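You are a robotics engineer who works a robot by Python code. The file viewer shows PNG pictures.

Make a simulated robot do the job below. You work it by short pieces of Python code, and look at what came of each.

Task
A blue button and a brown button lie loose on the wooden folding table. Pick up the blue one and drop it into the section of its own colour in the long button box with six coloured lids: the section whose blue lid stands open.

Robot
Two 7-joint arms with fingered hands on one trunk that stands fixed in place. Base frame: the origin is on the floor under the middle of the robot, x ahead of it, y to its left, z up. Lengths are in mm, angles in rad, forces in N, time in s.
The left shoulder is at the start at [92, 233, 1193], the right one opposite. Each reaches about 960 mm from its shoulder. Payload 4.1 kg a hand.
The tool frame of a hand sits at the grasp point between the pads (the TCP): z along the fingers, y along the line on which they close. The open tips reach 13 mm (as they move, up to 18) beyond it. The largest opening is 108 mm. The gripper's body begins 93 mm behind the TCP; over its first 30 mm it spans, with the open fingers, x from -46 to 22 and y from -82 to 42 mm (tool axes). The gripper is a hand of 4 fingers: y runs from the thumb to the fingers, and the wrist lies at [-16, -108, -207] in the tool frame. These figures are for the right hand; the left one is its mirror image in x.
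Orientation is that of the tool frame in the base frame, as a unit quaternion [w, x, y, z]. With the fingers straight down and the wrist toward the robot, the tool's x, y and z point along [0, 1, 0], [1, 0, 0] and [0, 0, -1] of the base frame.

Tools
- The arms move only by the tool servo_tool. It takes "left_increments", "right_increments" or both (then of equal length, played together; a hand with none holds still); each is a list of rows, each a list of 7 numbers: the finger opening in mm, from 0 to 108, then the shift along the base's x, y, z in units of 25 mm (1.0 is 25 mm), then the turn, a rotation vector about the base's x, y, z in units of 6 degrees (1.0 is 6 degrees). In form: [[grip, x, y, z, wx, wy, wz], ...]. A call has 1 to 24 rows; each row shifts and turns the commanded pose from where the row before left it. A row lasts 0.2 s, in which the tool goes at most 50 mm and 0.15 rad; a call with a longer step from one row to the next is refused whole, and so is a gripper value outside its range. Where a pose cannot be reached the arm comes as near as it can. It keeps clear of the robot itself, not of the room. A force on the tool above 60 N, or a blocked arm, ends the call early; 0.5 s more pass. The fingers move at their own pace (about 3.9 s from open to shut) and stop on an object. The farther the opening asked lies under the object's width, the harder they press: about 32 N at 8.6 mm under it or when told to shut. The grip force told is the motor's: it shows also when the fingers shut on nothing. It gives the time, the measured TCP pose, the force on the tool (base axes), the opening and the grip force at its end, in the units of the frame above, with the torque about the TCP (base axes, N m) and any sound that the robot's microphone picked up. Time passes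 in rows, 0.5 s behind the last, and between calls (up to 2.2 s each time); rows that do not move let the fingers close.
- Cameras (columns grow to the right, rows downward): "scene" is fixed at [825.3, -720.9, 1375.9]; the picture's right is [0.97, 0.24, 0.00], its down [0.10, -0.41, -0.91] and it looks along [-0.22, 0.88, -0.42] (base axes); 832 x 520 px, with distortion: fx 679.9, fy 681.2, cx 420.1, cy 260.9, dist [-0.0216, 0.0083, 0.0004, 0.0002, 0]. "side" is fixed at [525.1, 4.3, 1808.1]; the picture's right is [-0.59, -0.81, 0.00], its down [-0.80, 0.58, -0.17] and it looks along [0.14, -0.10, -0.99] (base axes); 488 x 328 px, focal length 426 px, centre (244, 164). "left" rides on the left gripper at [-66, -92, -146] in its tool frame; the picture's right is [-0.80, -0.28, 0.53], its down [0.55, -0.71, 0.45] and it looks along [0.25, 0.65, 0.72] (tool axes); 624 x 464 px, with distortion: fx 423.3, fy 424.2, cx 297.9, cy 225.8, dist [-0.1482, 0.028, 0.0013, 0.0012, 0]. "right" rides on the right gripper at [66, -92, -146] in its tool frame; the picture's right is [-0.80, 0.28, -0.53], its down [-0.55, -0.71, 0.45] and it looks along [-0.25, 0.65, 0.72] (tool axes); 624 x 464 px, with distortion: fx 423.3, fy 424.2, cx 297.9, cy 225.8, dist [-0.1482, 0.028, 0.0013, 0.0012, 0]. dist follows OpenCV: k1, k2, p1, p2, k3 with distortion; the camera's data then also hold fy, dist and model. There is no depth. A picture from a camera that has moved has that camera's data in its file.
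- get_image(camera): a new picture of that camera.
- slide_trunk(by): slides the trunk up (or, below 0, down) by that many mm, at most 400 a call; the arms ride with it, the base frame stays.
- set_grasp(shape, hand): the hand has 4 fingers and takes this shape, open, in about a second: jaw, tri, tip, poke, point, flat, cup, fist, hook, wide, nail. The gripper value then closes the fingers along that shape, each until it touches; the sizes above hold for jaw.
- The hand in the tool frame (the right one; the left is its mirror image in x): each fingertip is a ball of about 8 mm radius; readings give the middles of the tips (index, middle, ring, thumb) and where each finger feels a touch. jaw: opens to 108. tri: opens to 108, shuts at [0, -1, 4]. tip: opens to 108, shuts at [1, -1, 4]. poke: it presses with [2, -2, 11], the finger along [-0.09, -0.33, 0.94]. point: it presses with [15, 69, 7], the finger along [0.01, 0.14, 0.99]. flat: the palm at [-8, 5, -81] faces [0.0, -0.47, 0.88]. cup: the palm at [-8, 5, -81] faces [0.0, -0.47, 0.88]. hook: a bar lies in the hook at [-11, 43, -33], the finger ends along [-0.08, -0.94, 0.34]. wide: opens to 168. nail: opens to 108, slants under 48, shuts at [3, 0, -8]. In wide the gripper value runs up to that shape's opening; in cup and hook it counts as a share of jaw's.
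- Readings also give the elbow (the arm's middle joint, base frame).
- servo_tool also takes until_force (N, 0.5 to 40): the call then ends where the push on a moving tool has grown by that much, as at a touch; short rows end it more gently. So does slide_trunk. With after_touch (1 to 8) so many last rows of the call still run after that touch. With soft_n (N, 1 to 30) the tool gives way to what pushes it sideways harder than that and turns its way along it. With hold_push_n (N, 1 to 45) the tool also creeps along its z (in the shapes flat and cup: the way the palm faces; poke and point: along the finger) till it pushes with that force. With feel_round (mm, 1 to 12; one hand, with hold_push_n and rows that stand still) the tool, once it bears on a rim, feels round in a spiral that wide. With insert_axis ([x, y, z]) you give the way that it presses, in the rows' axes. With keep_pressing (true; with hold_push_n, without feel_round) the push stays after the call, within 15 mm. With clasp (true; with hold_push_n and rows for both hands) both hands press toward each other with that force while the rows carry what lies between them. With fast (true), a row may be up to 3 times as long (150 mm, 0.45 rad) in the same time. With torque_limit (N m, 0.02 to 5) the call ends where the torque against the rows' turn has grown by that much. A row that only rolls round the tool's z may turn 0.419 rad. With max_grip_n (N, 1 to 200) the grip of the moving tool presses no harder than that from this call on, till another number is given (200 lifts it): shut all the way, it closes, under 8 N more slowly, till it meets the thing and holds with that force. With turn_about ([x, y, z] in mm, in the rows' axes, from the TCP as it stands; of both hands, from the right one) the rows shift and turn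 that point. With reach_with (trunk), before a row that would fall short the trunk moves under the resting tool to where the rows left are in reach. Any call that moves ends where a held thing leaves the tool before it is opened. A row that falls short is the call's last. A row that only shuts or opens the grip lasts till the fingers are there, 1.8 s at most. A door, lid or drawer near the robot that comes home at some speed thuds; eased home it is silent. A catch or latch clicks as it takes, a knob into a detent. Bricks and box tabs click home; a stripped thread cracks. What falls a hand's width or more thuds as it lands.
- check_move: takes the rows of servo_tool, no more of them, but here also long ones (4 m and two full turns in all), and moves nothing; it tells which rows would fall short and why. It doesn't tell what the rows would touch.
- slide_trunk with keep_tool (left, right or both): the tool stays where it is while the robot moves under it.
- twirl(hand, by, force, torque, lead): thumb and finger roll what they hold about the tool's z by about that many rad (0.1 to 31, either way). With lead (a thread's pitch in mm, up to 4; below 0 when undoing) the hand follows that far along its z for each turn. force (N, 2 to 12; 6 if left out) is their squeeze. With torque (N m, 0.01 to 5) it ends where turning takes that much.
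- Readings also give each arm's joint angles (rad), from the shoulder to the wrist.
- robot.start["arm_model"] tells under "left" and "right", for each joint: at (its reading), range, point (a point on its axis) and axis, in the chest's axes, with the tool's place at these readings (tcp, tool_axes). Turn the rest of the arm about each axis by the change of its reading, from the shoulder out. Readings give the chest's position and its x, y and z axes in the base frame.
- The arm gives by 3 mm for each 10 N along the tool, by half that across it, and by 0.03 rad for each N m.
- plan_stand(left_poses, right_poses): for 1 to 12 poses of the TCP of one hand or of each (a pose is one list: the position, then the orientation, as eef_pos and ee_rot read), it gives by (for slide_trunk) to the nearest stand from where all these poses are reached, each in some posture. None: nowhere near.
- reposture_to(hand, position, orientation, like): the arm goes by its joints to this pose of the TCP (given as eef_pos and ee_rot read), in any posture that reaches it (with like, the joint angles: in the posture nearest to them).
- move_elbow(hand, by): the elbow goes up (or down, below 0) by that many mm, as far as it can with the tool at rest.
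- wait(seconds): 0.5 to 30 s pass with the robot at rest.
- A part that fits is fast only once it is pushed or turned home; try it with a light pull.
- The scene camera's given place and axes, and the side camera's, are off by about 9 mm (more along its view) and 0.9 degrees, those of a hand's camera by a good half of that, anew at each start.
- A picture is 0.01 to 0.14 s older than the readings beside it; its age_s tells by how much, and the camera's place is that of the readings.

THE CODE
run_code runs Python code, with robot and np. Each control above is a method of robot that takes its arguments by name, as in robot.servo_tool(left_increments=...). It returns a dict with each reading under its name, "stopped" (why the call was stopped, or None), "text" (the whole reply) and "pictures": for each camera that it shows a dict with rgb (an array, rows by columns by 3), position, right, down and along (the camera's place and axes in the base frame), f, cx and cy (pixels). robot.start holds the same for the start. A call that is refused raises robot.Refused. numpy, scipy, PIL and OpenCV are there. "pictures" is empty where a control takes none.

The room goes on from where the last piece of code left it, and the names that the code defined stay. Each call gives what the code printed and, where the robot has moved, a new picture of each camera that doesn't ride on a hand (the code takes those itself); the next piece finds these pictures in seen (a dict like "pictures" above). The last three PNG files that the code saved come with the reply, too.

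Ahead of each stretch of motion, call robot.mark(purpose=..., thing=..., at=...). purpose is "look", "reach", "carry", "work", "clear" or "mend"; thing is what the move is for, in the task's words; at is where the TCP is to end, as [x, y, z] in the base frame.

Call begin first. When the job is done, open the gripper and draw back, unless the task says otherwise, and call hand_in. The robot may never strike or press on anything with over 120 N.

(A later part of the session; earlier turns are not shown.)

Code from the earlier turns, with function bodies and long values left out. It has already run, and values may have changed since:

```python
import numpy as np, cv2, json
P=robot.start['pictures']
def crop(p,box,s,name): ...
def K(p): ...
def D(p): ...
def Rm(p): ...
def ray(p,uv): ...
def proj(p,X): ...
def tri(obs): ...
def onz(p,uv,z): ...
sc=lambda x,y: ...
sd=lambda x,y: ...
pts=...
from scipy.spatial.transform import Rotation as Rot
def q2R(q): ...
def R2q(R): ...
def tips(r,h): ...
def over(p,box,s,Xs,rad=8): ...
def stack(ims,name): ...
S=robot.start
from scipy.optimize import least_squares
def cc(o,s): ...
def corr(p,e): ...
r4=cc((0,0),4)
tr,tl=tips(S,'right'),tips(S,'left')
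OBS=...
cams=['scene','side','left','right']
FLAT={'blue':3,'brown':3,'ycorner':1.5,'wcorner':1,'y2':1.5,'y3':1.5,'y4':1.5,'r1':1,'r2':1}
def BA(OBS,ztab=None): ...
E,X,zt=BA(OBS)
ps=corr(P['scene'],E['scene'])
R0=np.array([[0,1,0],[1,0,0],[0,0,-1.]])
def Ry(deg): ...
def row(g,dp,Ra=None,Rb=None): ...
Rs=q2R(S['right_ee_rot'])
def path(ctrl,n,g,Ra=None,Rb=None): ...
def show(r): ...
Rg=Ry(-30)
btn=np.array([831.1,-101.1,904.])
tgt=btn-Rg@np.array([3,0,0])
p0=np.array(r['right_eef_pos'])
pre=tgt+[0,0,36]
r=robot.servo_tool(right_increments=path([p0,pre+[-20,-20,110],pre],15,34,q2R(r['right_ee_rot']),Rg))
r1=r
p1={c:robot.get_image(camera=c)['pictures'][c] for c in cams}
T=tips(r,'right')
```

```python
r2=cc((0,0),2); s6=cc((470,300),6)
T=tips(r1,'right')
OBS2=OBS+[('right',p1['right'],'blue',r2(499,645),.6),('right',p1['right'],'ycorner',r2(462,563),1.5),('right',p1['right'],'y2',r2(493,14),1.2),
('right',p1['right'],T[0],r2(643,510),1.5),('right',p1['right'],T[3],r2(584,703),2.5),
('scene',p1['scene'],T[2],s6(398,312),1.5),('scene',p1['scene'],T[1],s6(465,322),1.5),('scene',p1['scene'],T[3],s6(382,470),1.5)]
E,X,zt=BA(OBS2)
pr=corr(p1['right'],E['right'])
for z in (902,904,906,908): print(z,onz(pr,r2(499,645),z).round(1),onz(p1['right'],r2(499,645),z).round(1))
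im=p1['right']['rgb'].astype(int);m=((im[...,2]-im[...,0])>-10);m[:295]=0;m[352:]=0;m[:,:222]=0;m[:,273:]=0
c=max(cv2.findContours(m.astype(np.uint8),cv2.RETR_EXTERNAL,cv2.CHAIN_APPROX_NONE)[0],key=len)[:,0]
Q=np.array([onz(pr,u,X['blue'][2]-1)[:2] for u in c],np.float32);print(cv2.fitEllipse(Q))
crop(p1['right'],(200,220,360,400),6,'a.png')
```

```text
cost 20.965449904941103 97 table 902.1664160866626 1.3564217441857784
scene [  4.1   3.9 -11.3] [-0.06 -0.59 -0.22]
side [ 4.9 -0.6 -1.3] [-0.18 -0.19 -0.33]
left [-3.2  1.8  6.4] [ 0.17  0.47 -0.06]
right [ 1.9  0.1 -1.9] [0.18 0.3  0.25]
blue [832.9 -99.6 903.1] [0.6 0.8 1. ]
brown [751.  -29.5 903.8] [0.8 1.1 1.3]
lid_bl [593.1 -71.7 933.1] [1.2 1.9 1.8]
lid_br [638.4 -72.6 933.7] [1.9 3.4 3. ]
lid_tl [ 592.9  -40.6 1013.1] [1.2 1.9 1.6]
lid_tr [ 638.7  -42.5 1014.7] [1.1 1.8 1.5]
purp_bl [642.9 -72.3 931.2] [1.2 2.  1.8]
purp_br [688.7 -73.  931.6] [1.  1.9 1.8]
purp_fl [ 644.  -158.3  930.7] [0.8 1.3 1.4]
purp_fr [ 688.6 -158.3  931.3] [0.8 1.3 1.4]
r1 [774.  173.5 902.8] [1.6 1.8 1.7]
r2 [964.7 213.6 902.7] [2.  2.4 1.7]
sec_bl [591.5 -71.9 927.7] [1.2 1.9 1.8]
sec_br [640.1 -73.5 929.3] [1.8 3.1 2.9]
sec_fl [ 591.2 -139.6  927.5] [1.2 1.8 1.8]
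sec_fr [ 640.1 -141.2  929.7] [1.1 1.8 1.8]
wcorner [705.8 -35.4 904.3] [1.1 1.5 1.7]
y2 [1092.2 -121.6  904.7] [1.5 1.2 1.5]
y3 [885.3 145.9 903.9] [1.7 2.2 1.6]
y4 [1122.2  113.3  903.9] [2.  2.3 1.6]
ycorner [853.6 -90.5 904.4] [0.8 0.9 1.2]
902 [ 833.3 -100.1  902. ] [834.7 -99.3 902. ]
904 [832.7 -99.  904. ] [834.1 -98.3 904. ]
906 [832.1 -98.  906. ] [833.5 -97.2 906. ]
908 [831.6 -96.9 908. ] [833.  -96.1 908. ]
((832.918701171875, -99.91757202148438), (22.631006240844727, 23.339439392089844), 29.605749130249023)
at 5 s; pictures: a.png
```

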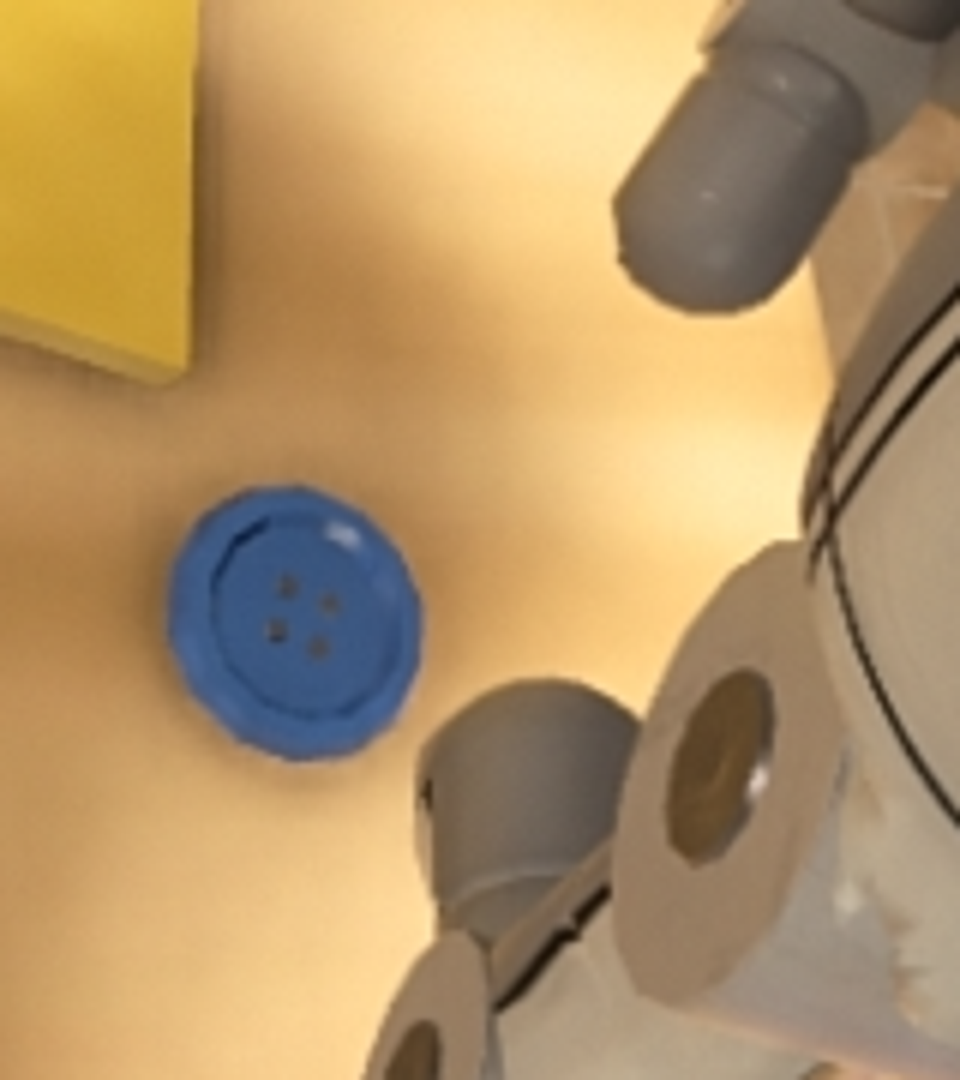

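```python
btn=np.array([832.9,-99.7,907.])
tgt=btn-Rg@np.array([1,0.2,0])
robot.mark(purpose='reach',thing='blue button',at=[float(tgt[0]),float(tgt[1]),901.])
p0=np.array(r['right_eef_pos'])
r=robot.servo_tool(right_increments=path([p0,tgt+[0,0,18],tgt],6,34)); show(r)
rr2=r
p2={c:robot.get_image(camera=c)['pictures'][c] for c in ('right','scene')}
T=tips(r,'right')
over(corr(p2['right'],E['right']),(220,210,400,400),5,[T[0],T[3],X['blue']]).save('a.png')
over(corr(p2['scene'],E['scene']),(480,340,630,460),6,[T[0],T[3]]).save('b.png')
```

```text
stopped None
clock: 6.7
right_eef_pos: [831.7, -98.7, 907.6]
right_ee_rot: [0.001, 0.866, 0.5, 0.001]
right_contact_force: [0.1, 0.4, -0.4]
right_ft_torque: [-0.02, 0.02, -0.01]
right_finger_gap: 32.4
right_grip_force: 0.0
right_shape: nail
right_fingertips: [[1.4, 24.6, -7.3], [-9.9, -3.7, -50.3], [-27.2, -7.8, -59.6], [-0.6, -24.2, -9.2]]
right_joint angles: [1.227, 0.377, -1.038, 1.129, 0.569, -1.515, 1.442]
right_elbow: [456.0, -271.0, 1078.6]
right joints allow a turn about the tool's z of: [0.698, -1.745]
tips [[853.7, -109.8, 915.0], [823.4, -105.4, 957.9], [811.2, -118.3, 967.2], [810.4, -87.1, 916.7]]
at 7 s; pictures: scene, side, a.png, b.png
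```

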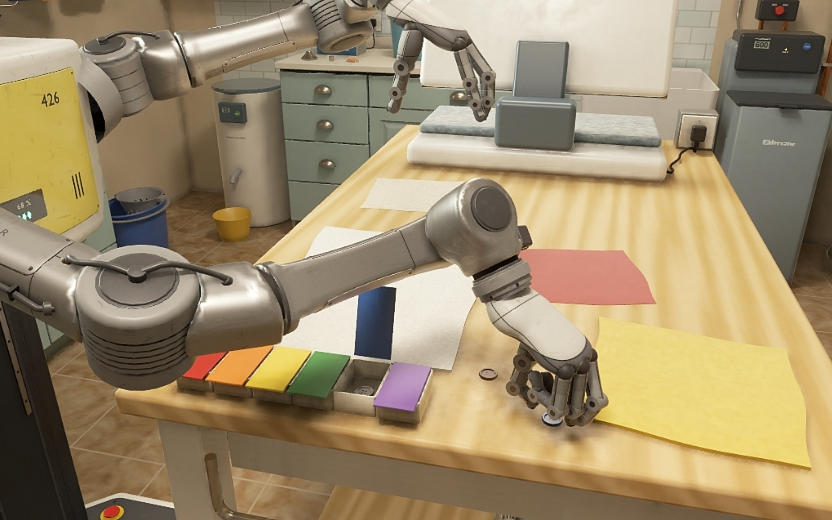

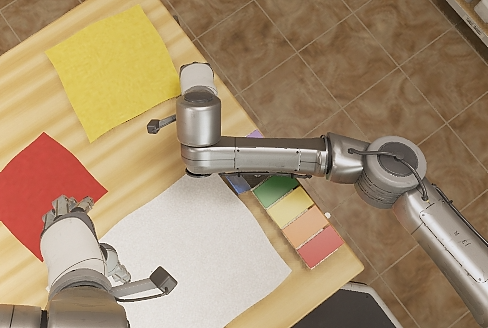

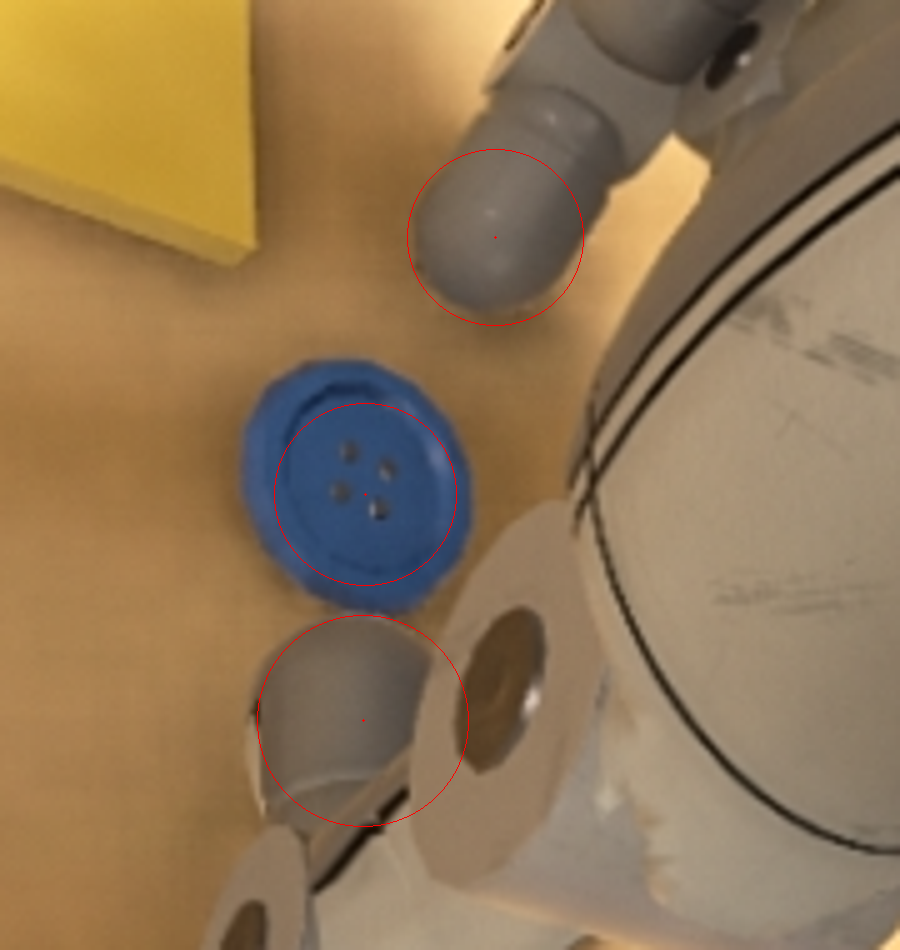

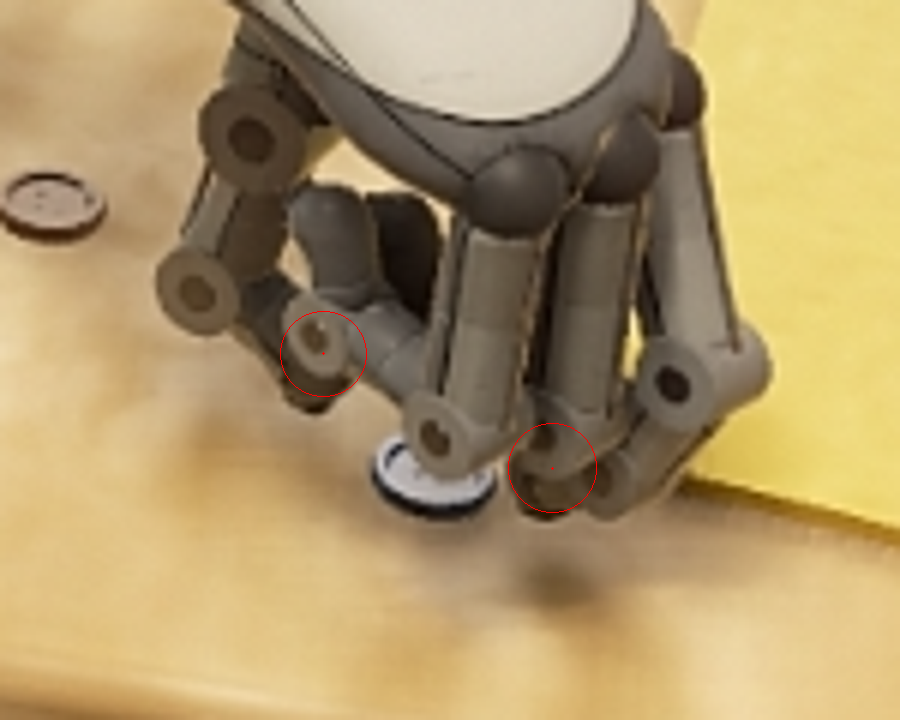

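```python
OBS3=OBS2+[('right',p2['right'],'blue',cc((220,210),5)(358,484),.6),('right',p2['right'],'ycorner',cc((220,210),5)(255,248),1.5)]
import io,contextlib
with contextlib.redirect_stdout(io.StringIO()): E,X,zt=BA(OBS3)
print(X['blue'],zt)
tgt=X['blue']-Rg@np.array([0.8,0.2,0]); d=tgt-np.array(r['right_eef_pos']); d[2]=-2; d[:2]=np.clip(d[:2],-2,2); print(d)
r=robot.servo_tool(right_increments=[row(34,d)]+[row(34,[0,0,0])]*4,hold_push_n=3); show(r)
p3={c:robot.get_image(camera=c)['pictures'][c] for c in ('right','scene')}
T=tips(r,'right')
over(corr(p3['right'],E['right']),(220,210,400,400),5,[T[0],T[3],(T[0]+T[3])/2-[0,0,6]]).save('a.png')
over(corr(p3['scene'],E['scene']),(480,340,630,460),6,[]).save('b.png')
```

```text
[833.35745456 -99.22251999 903.1465892 ] 902.3856408527196
[ 1.08424948 -1.11534031 -2.        ]
stopped None
clock: 8.0
right_eef_pos: [833.1, -100.9, 900.5]
right_ee_rot: [0.001, 0.866, 0.5, 0.002]
right_contact_force: [0.0, 0.9, 3.9]
right_mean force: [-0.14, -0.28, 1.74]
right_ft_torque: [0.01, -0.03, 0.02]
right_finger_gap: 33.0
right_grip_force: 0.0
right_shape: nail
right_fingertips: [[1.0, 23.6, -8.2], [-9.9, -3.7, -50.3], [-27.2, -7.8, -59.6], [-0.6, -24.2, -9.2]]
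right_touch: [[4.7, 21.9, 1.8], -, -, [4.0, -20.6, 0.8]]
right_joint angles: [1.22, 0.374, -1.04, 1.117, 0.564, -1.499, 1.44]
right_elbow: [457.3, -266.9, 1073.9]
right joints allow a turn about the tool's z of: [0.524, -1.745]
tips [[854.0, -111.8, 908.8], [824.7, -107.6, 950.8], [812.5, -120.6, 960.0], [811.8, -89.3, 909.6]]
at 8 s; pictures: scene, side, a.png, b.png
```

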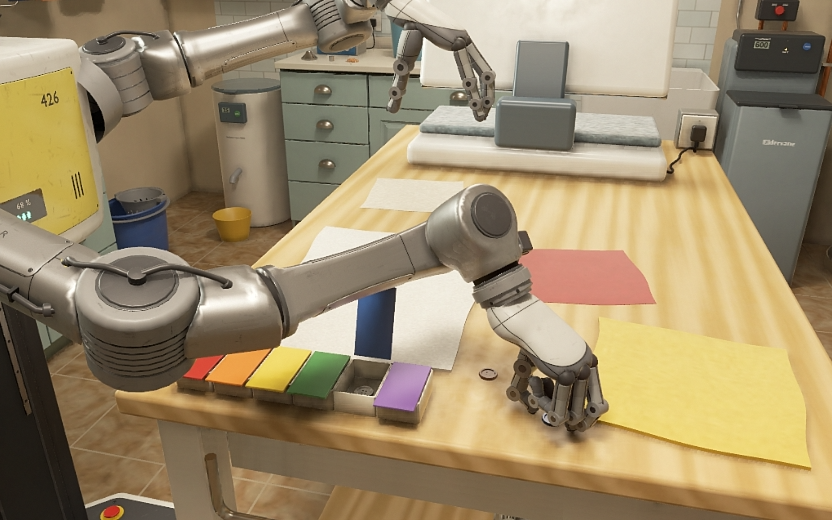

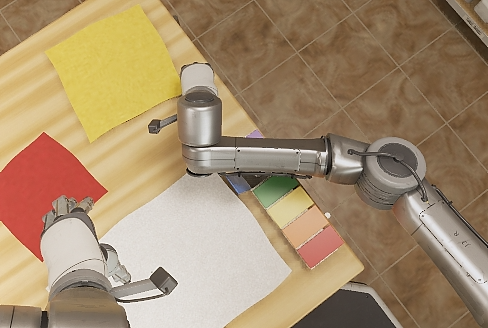

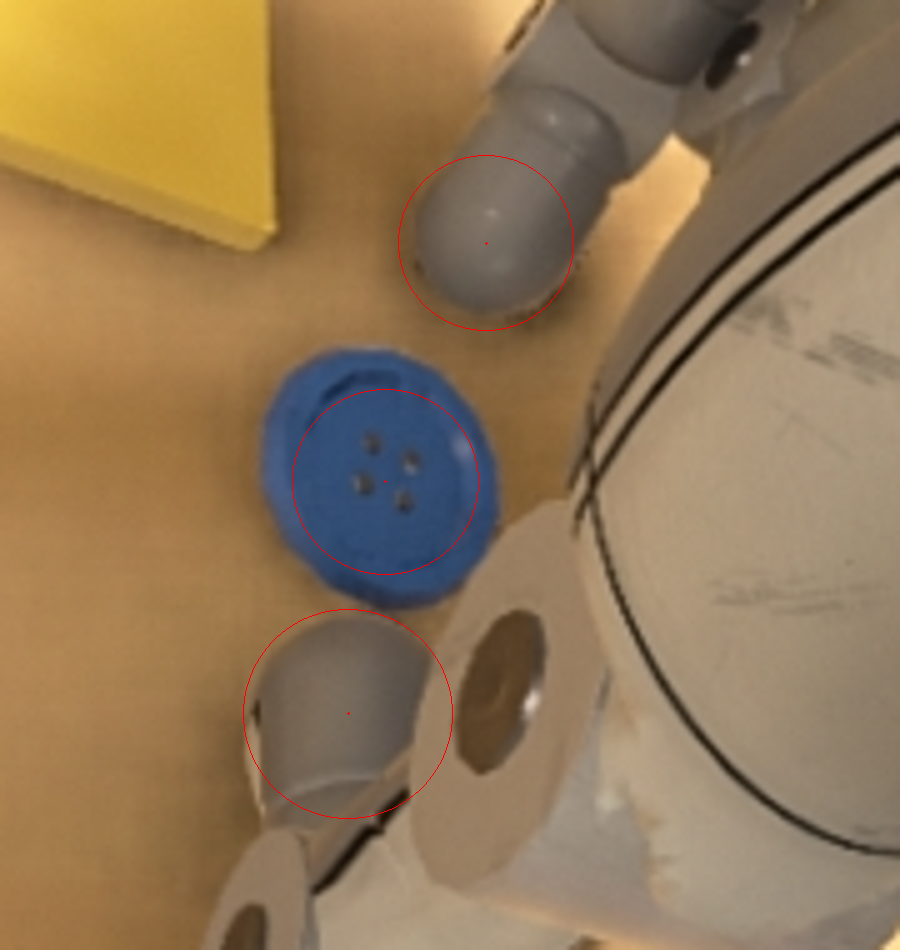

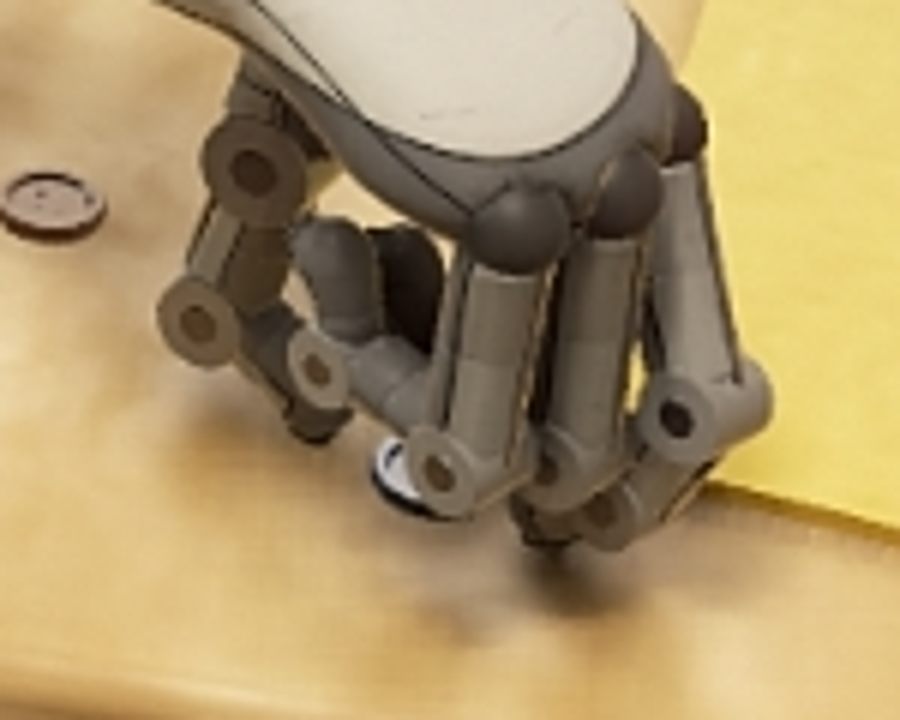

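```python
r=robot.servo_tool(right_increments=[row(0,[0,0,0])]*4,hold_push_n=3,max_grip_n=5); show(r)
p4={c:robot.get_image(camera=c)['pictures'][c] for c in ('right','scene')}
T=tips(r,'right')
over(corr(p4['right'],E['right']),(220,210,400,400),5,[]).save('a.png')
over(corr(p4['scene'],E['scene']),(480,340,630,460),6,[]).save('b.png')
```

```text
stopped None
clock: 10.1
right_eef_pos: [833.1, -100.6, 901.0]
right_ee_rot: [0.002, 0.866, 0.5, 0.001]
right_contact_force: [0.0, 0.1, 2.2]
right_mean force: [-0.16, -0.53, 3.4]
right_ft_torque: [0.04, -0.01, 0.02]
right_finger_gap: 16.4
right_grip_force: 4.8
right_shape: nail
right_fingertips: [[2.2, 16.1, -8.5], [-9.7, -2.8, -60.4], [-26.5, -5.7, -68.9], [1.0, -15.4, -9.7]]
right_touch: [[2.8, 13.3, -2.1], -, -, [-0.8, -9.8, -0.9]]
right_joint angles: [1.222, 0.372, -1.04, 1.117, 0.564, -1.501, 1.44]
right_elbow: [456.3, -267.7, 1075.4]
right joints allow a turn about the tool's z of: [0.524, -1.745]
tips [[848.1, -106.7, 909.6], [825.6, -107.5, 961.4], [814.7, -120.5, 969.9], [820.2, -92.0, 910.6]]
at 10 s; pictures: scene, side, a.png, b.png
```

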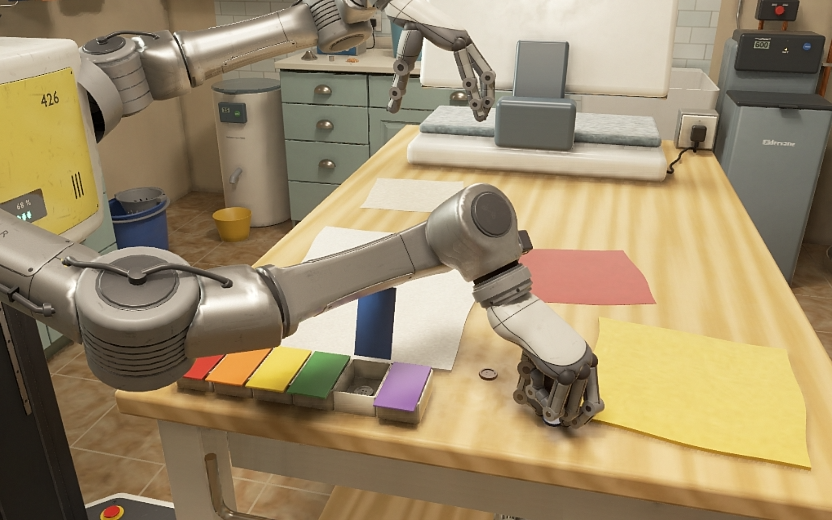

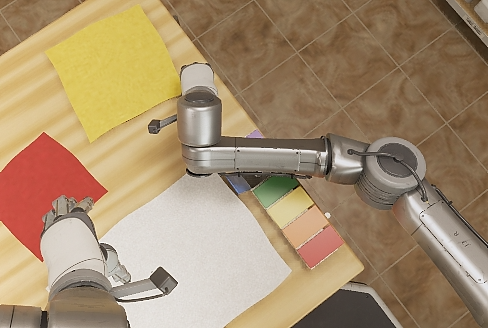

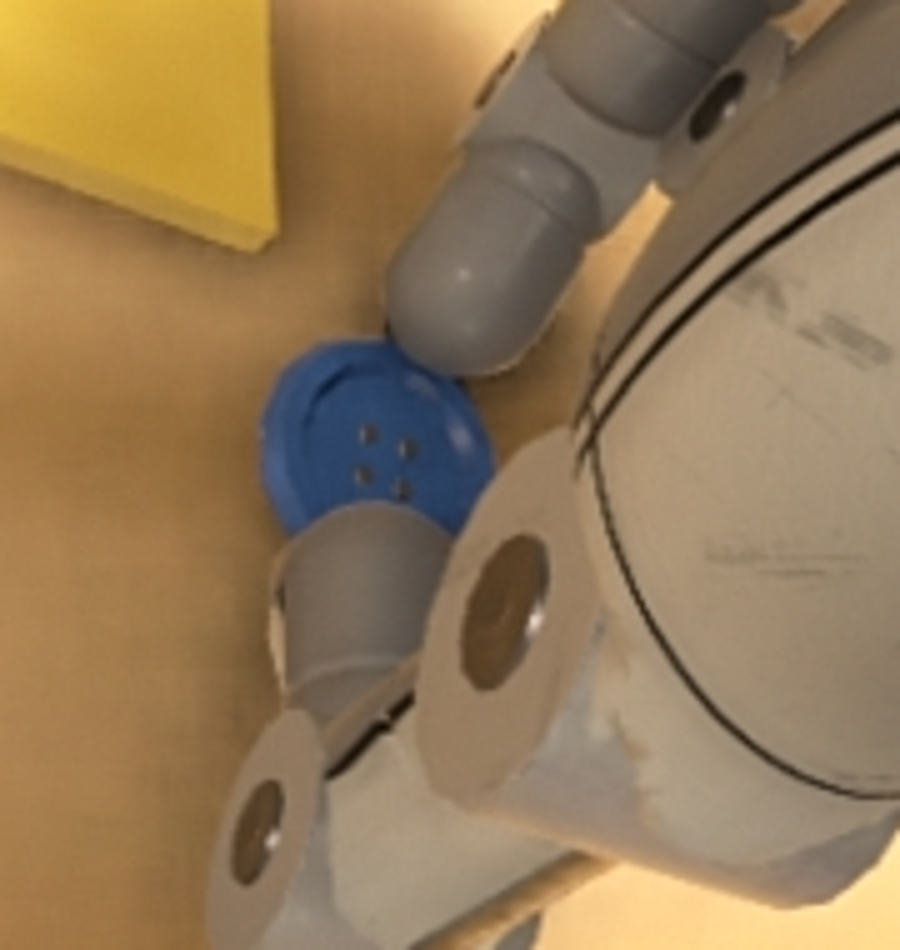

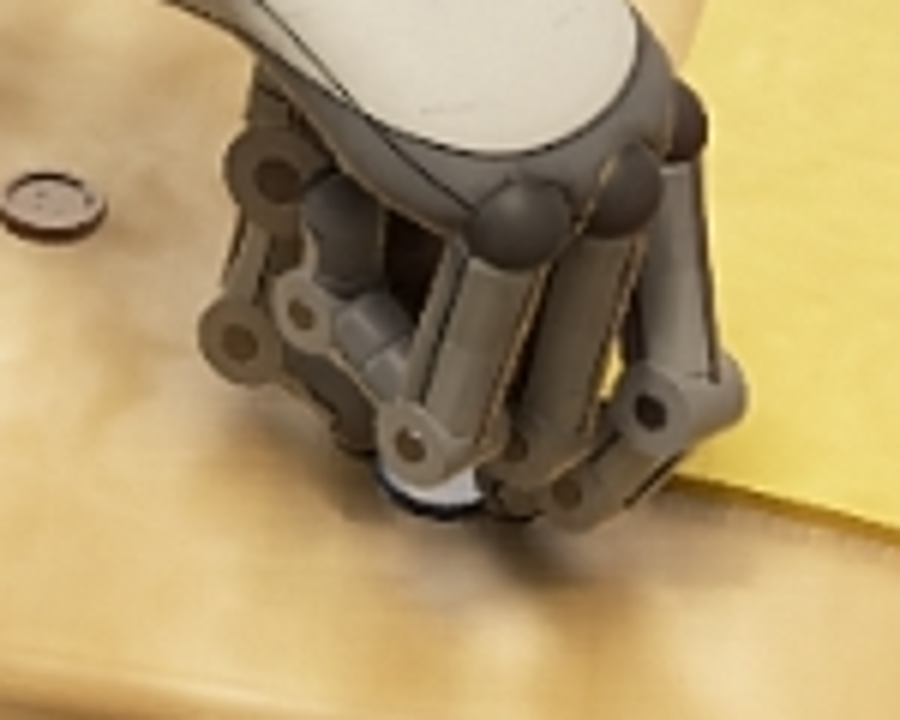

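```python
robot.mark(purpose='carry',thing='blue button',at=[614.5,-110.,937.])
r=robot.servo_tool(right_increments=[row(0,[0,0,8])]*5); show(r)
p5={c:robot.get_image(camera=c)['pictures'][c] for c in ('right','scene')}
over(corr(p5['right'],E['right']),(220,210,400,400),5,[]).save('a.png')
over(corr(p5['scene'],E['scene']),(480,320,630,450),6,[]).save('b.png')
p0=np.array(r['right_eef_pos']);above=np.array([614.5,-109.,956])
rows=path([p0,p0+[-10,0,45],above+[30,0,35],above],16,0)
print(np.round(p0+np.cumsum(np.array(rows)[:,1:4]*25,axis=0)).tolist())
print(robot.check_move(right_increments=rows)['text'])
```

```text
stopped None
clock: 11.6
right_eef_pos: [832.4, -102.4, 941.1]
right_ee_rot: [0.001, 0.866, 0.5, 0.001]
right_contact_force: [-0.2, -0.4, 0.1]
right_ft_torque: [0.01, 0.01, 0.03]
right_finger_gap: 16.6
right_grip_force: 2.6
right_shape: nail
right_fingertips: [[1.8, 17.3, -7.5], [-8.6, -2.9, -58.1], [-26.3, -7.2, -66.0], [0.7, -14.9, -9.3]]
right_touch: [[1.1, 13.1, -0.2], -, -, [0.3, -9.3, -1.1]]
right_joint angles: [1.26, 0.389, -1.002, 1.148, 0.586, -1.564, 1.414]
right_elbow: [461.4, -273.4, 1095.1]
right joints allow a turn about the tool's z of: [0.698, -1.745]
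tips [[848.3, -109.5, 948.6], [825.4, -108.4, 999.2], [812.8, -121.5, 1007.1], [819.8, -94.3, 950.4]]
[[832.0, -102.0, 944.0], [828.0, -102.0, 950.0], [819.0, -103.0, 958.0], [806.0, -103.0, 965.0], [789.0, -104.0, 970.0], [770.0, -104.0, 974.0], [749.0, -105.0, 977.0], [727.0, -106.0, 979.0], [705.0, -107.0, 979.0], [684.0, -107.0, 978.0], [664.0, -108.0, 976.0], [647.0, -108.0, 972.0], [633.0, -109.0, 967.0], [622.0, -109.0, 962.0], [616.0, -109.0, 958.0], [614.0, -109.0, 956.0]]
every row is in reach
right fingertips at the last pose, as now bent (base frame): [[630.0, -115.0, 963.0], [607.0, -115.0, 1013.0], [594.0, -128.0, 1021.0], [601.0, -100.0, 964.0]]
at 12 s; pictures: scene, side, a.png, b.png
```

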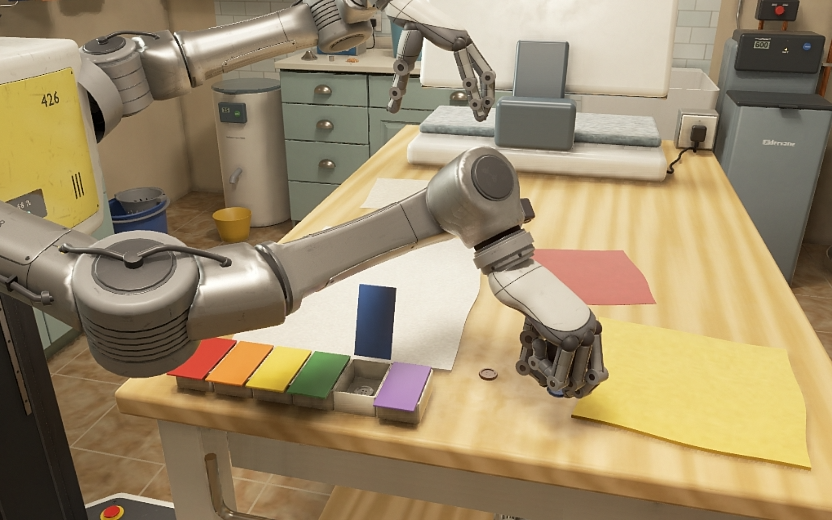

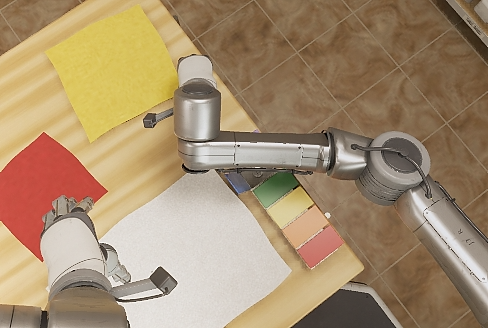

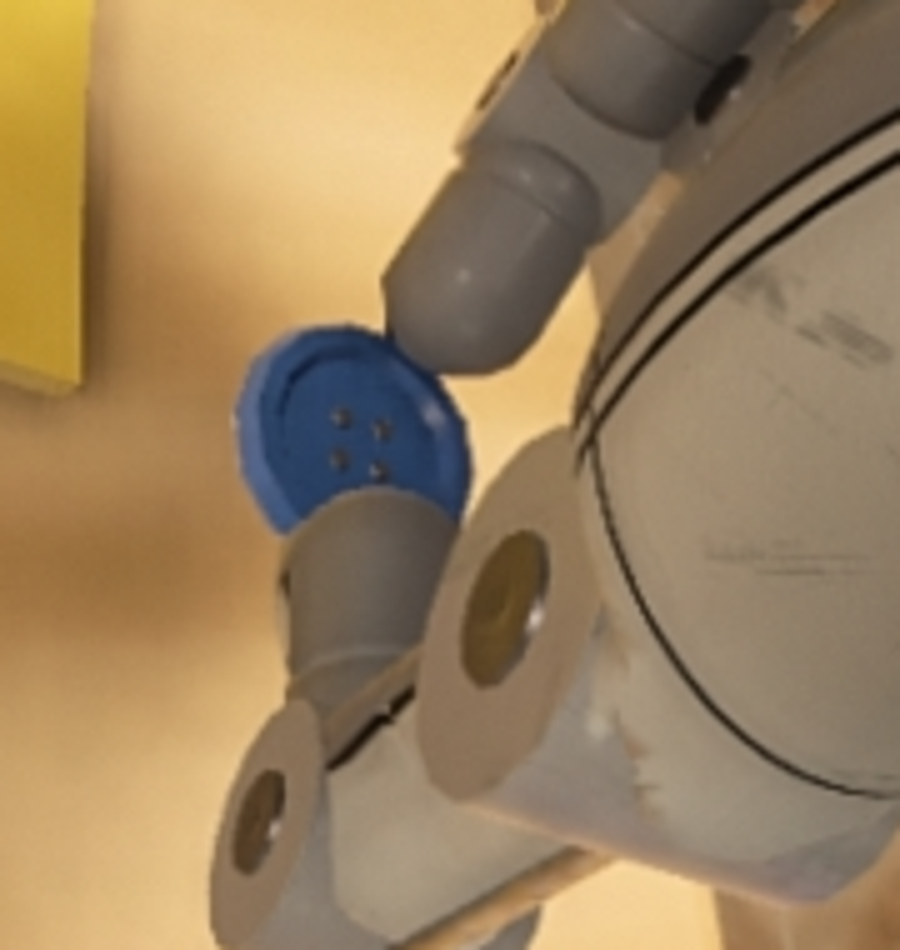

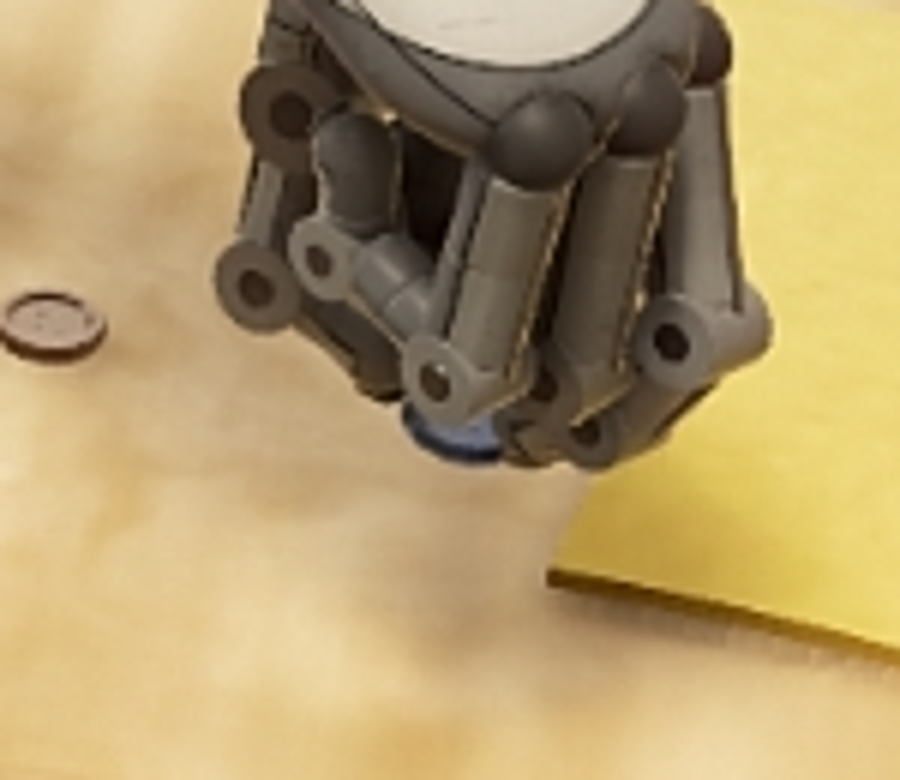

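```python
above=np.array([613.5,-111.,952])
rows=path([p0,p0+[-15,0,36],above+[35,0,28],above],15,0)
r=robot.servo_tool(right_increments=rows); show(r)
r6=r
p6={c:robot.get_image(camera=c)['pictures'][c] for c in ('right','scene','side')}
over(corr(p6['right'],E['right']),(100,160,420,464),3,[X[k] for k in ('sec_fl','sec_fr','sec_bl','sec_br','purp_bl','purp_br','purp_fr')],1).save('a.png')
over(corr(p6['scene'],E['scene']),(300,280,460,430),6,[]).save('b.png')
```

```text
stopped None
clock: 14.9
right_eef_pos: [613.1, -110.0, 951.2]
right_ee_rot: [0.002, 0.866, 0.5, 0.001]
right_contact_force: [0.9, 0.4, 0.5]
right_ft_torque: [0.02, 0.01, 0.02]
right_finger_gap: 13.9
right_grip_force: 2.8
right_shape: nail
right_fingertips: [[2.1, 15.8, -7.8], [-8.9, -2.4, -58.5], [-27.4, -6.2, -66.8], [1.1, -14.4, -7.2]]
right_touch: [[0.4, 11.6, 0.0], -, -, [0.0, -9.9, 0.1]]
right_joint angles: [1.237, 0.759, -1.236, 2.142, 0.82, -1.904, 2.026]
right_elbow: [430.9, -403.3, 1126.7]
right joints allow a turn about the tool's z of: [0.873, -4.887]
tips [[627.8, -116.1, 959.1], [606.4, -116.4, 1009.7], [593.8, -130.5, 1018.0], [601.2, -101.8, 958.3]]
at 15 s; pictures: scene, side, a.png, b.png
```

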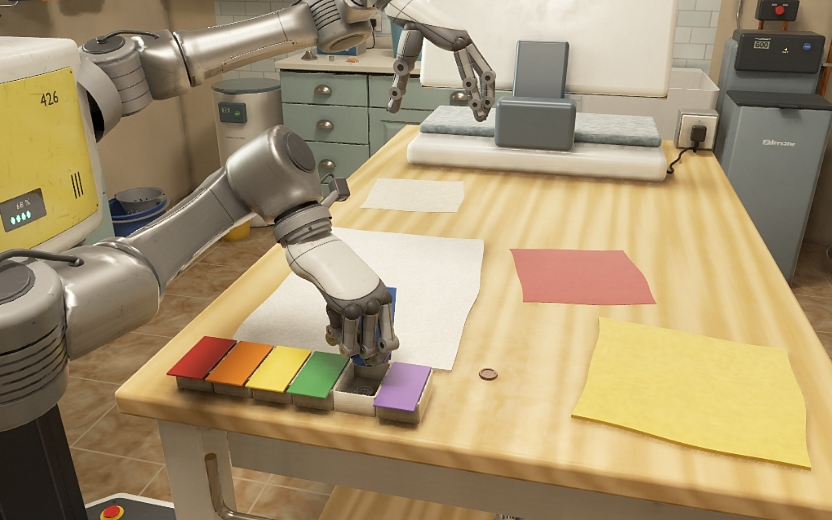

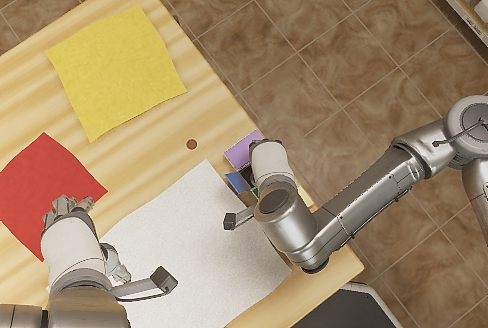

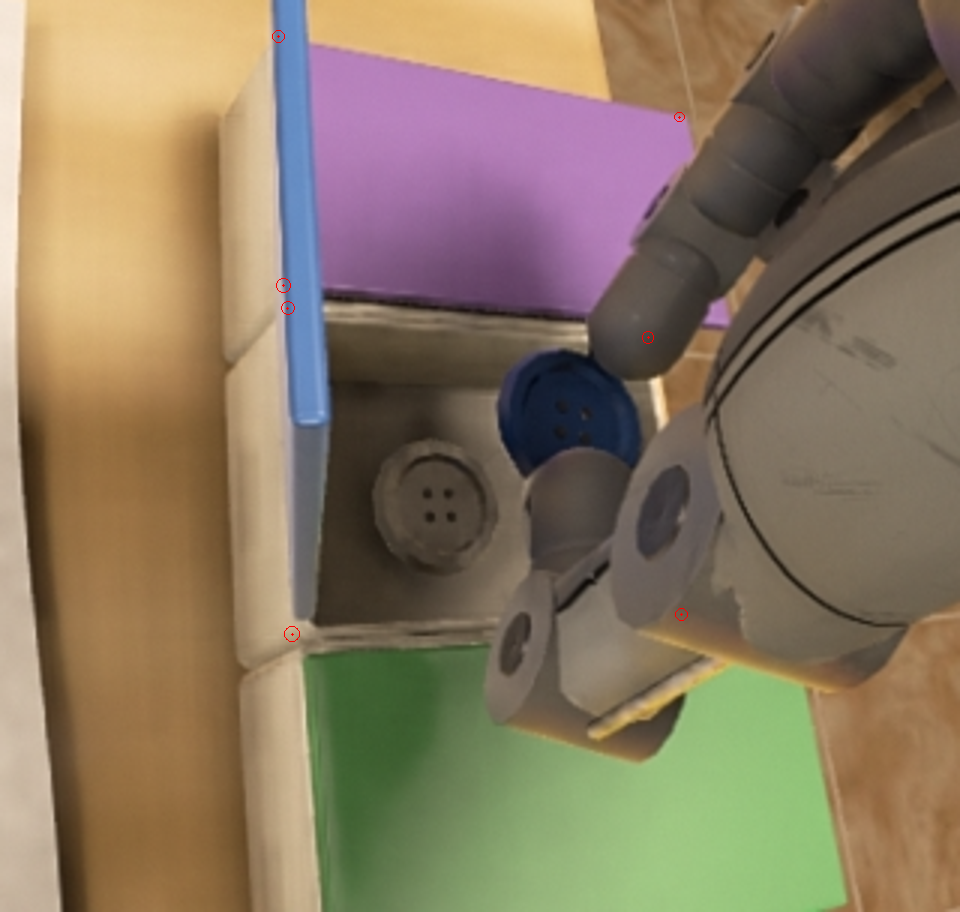

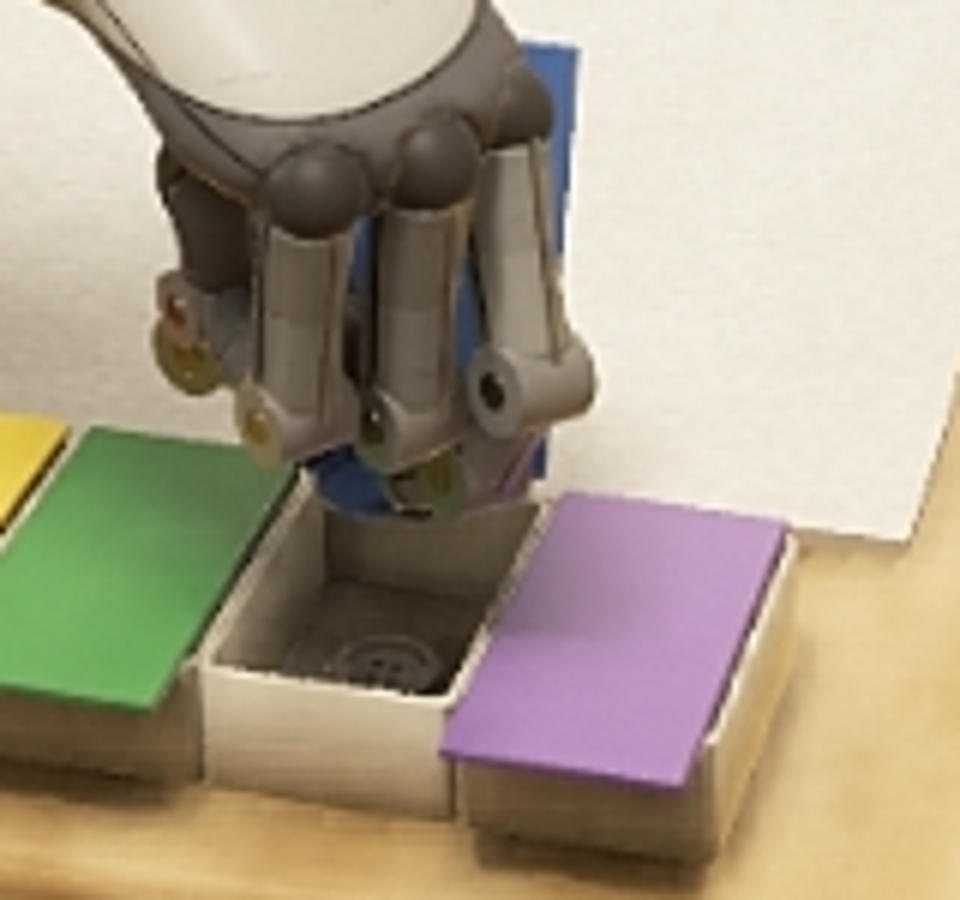

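```python
p0=np.array(r['right_eef_pos']);drop=np.array([614.3,-112.,937.])
r=robot.servo_tool(right_increments=path([p0,drop],4,0)); show(r)
if r['stopped'] is None:
    robot.mark(purpose='clear',thing='blue button',at=[float(v) for v in drop])
    r=robot.servo_tool(right_increments=[row(32,[0,0,0])]); show(r)
p7={c:robot.get_image(camera=c)['pictures'][c] for c in ('right','scene','side')}
over(corr(p7['right'],E['right']),(100,160,420,464),3,[],1).save('a.png')
over(corr(p7['scene'],E['scene']),(300,280,460,430),6,[]).save('b.png')
```

```text
stopped None
clock: 16.0
right_eef_pos: [613.7, -113.3, 936.7]
right_ee_rot: [0.001, 0.866, 0.5, 0.0]
right_contact_force: [-0.3, -0.4, 0.7]
right_ft_torque: [-0.04, 0.01, -0.01]
right_finger_gap: 13.6
right_grip_force: 3.3
right_shape: nail
right_fingertips: [[2.1, 15.8, -7.8], [-8.9, -2.7, -57.7], [-27.4, -6.2, -66.8], [1.1, -14.4, -7.2]]
right_touch: [[0.5, 11.7, -0.3], -, -, [0.0, -10.2, -0.1]]
right_joint angles: [1.314, 0.798, -1.367, 2.143, 0.853, -1.803, 2.096]
right_elbow: [430.0, -408.2, 1154.8]
right joints allow a turn about the tool's z of: [0.873, -4.887]
tips [[628.4, -119.4, 944.5], [606.9, -119.6, 994.4], [594.6, -133.8, 1003.5], [601.8, -105.1, 943.9]]
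stopped None
clock: 17.5
right_eef_pos: [613.8, -113.4, 937.1]
right_ee_rot: [0.001, 0.866, 0.5, 0.001]
right_contact_force: [-0.4, -0.1, -0.4]
right_mean force: [0.01, -0.15, -0.01]
right_ft_torque: [-0.02, -0.02, -0.02]
right_finger_gap: 32.5
right_grip_force: 0.0
right_shape: nail
right_fingertips: [[1.4, 23.8, -8.4], [-9.0, -3.9, -51.0], [-26.4, -8.6, -60.5], [-0.3, -23.9, -9.2]]
right_joint angles: [1.314, 0.798, -1.365, 2.143, 0.853, -1.803, 2.096]
right_elbow: [432.1, -406.4, 1155.0]
right joints allow a turn about the tool's z of: [0.873, -4.887]
tips [[635.1, -124.1, 945.6], [605.8, -119.2, 988.1], [593.0, -131.9, 997.6], [592.9, -101.7, 946.2]]
at 18 s; pictures: scene, side, a.png, b.png
```

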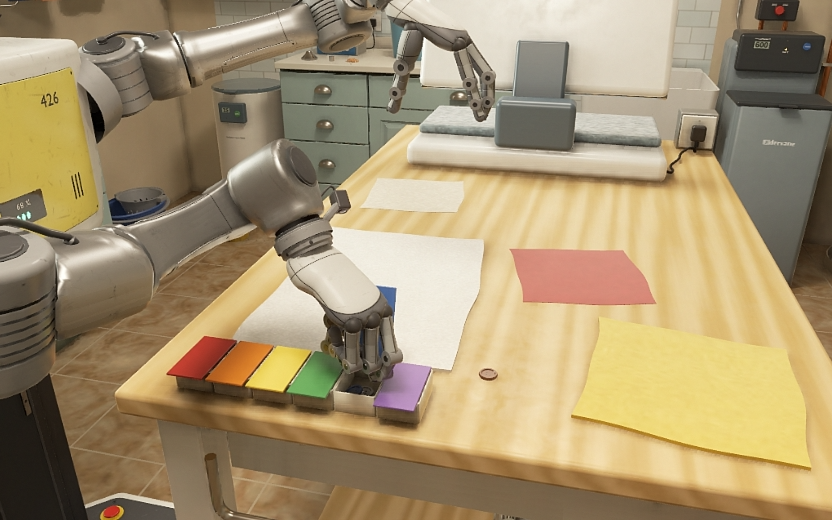

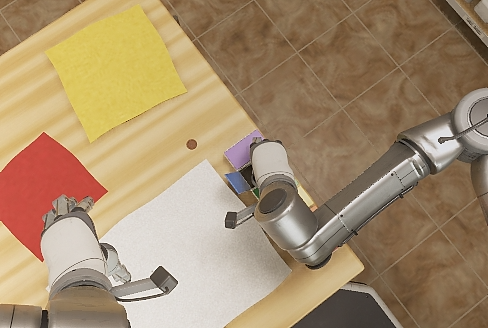

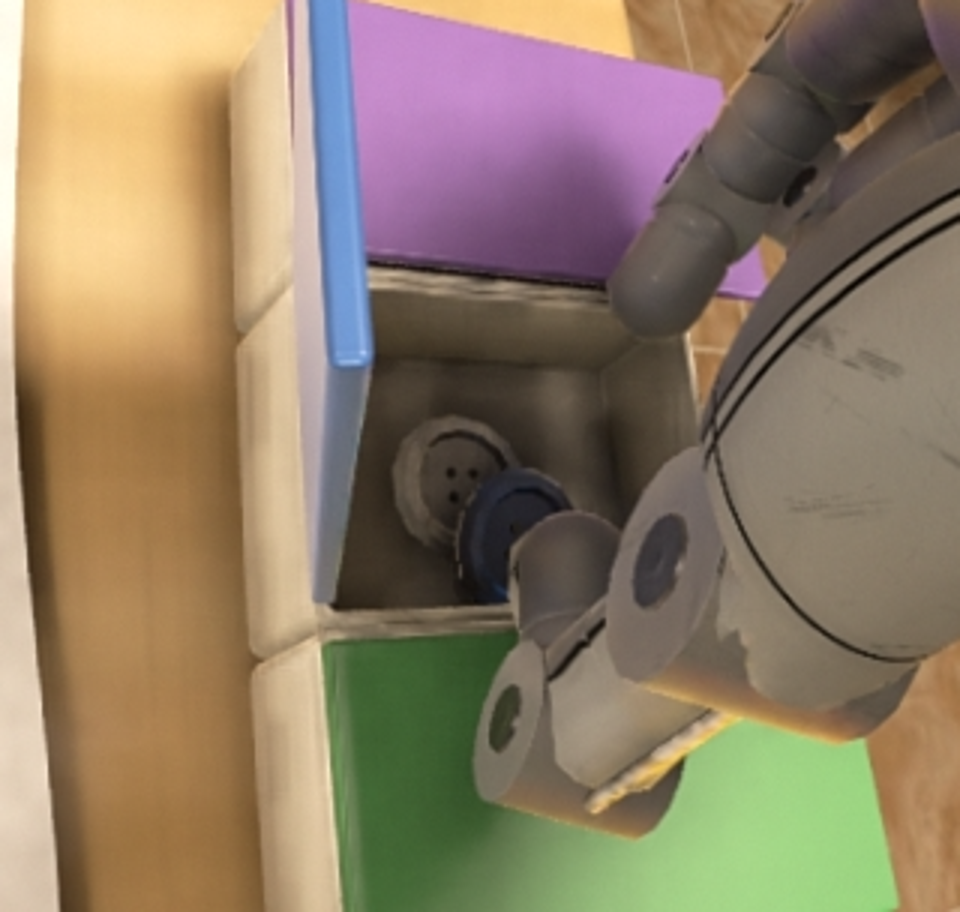

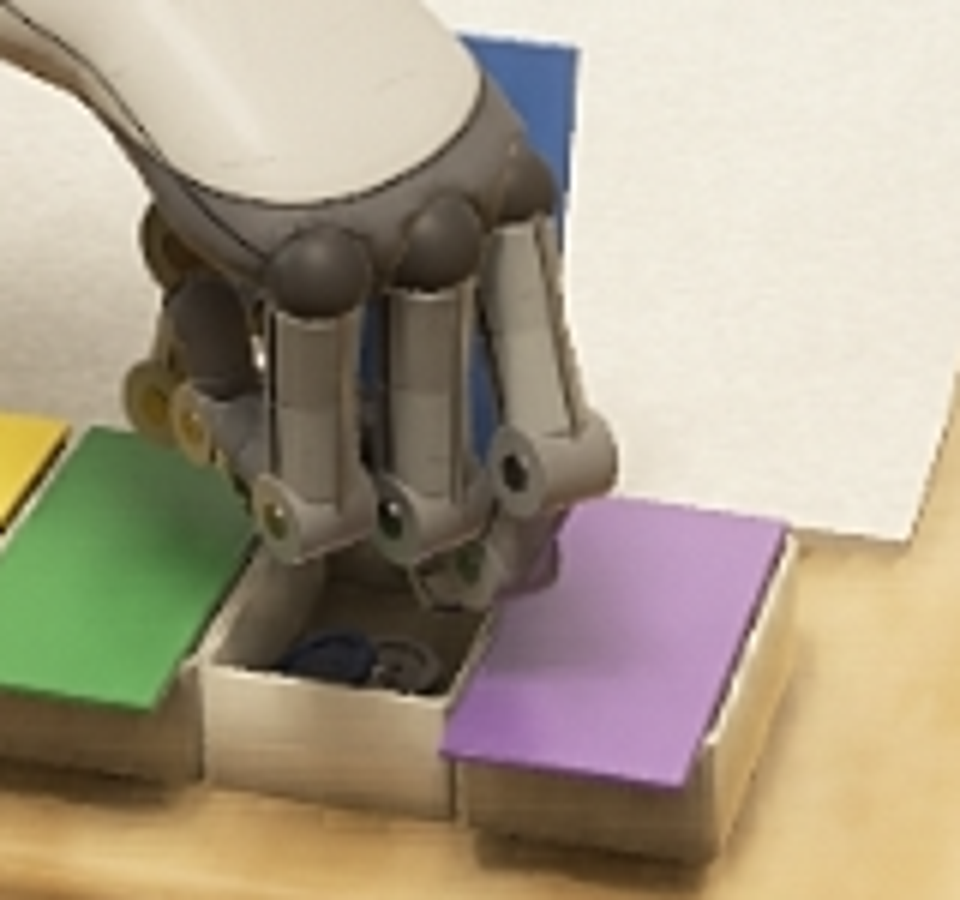

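```python
p0=np.array(r['right_eef_pos']);end=np.array([620,-230,1070.])
rows=path([p0,p0+[0,-10,85],end],12,100)
for i in range(3): rows[i][0]=32.
c=robot.check_move(right_increments=rows)['text'];print(c)
if c.startswith('every row'):
    robot.mark(purpose='clear',thing='button box',at=[float(v) for v in end])
    r=robot.servo_tool(right_increments=rows); show(r)
p8={c:robot.get_image(camera=c)['pictures'][c] for c in ('right','scene','side')}
crop(p8['scene'],(320,270,600,450),4,'a.png')
crop(p8['side'],(170,70,350,280),5,'b.png')
```

```text
every row is in reach
right fingertips at the last pose, as now bent (base frame): [[642.0, -240.0, 1078.0], [612.0, -235.0, 1121.0], [600.0, -248.0, 1130.0], [600.0, -217.0, 1079.0]]
stopped None
clock: 20.9
right_eef_pos: [621.0, -228.3, 1070.0]
right_ee_rot: [0.001, 0.866, 0.5, 0.001]
right_contact_force: [-0.8, -0.3, 0.0]
right_ft_torque: [0.02, -0.01, 0.01]
right_finger_gap: 102.9
right_grip_force: 0.0
right_shape: nail
right_fingertips: [[0.3, 57.6, 3.8], [-9.0, -3.9, -51.0], [-26.4, -8.6, -60.5], [-6.4, -57.2, 3.0]]
right_joint angles: [1.463, 1.157, -1.236, 2.222, 1.108, -1.721, 1.862]
right_elbow: [365.8, -499.7, 1252.5]
right joints allow a turn about the tool's z of: [1.92, -4.538]
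tips [[671.0, -256.8, 1066.4], [613.0, -234.1, 1121.0], [600.2, -246.8, 1130.5], [568.3, -205.2, 1066.8]]
at 21 s; pictures: scene, side, a.png, b.png
```

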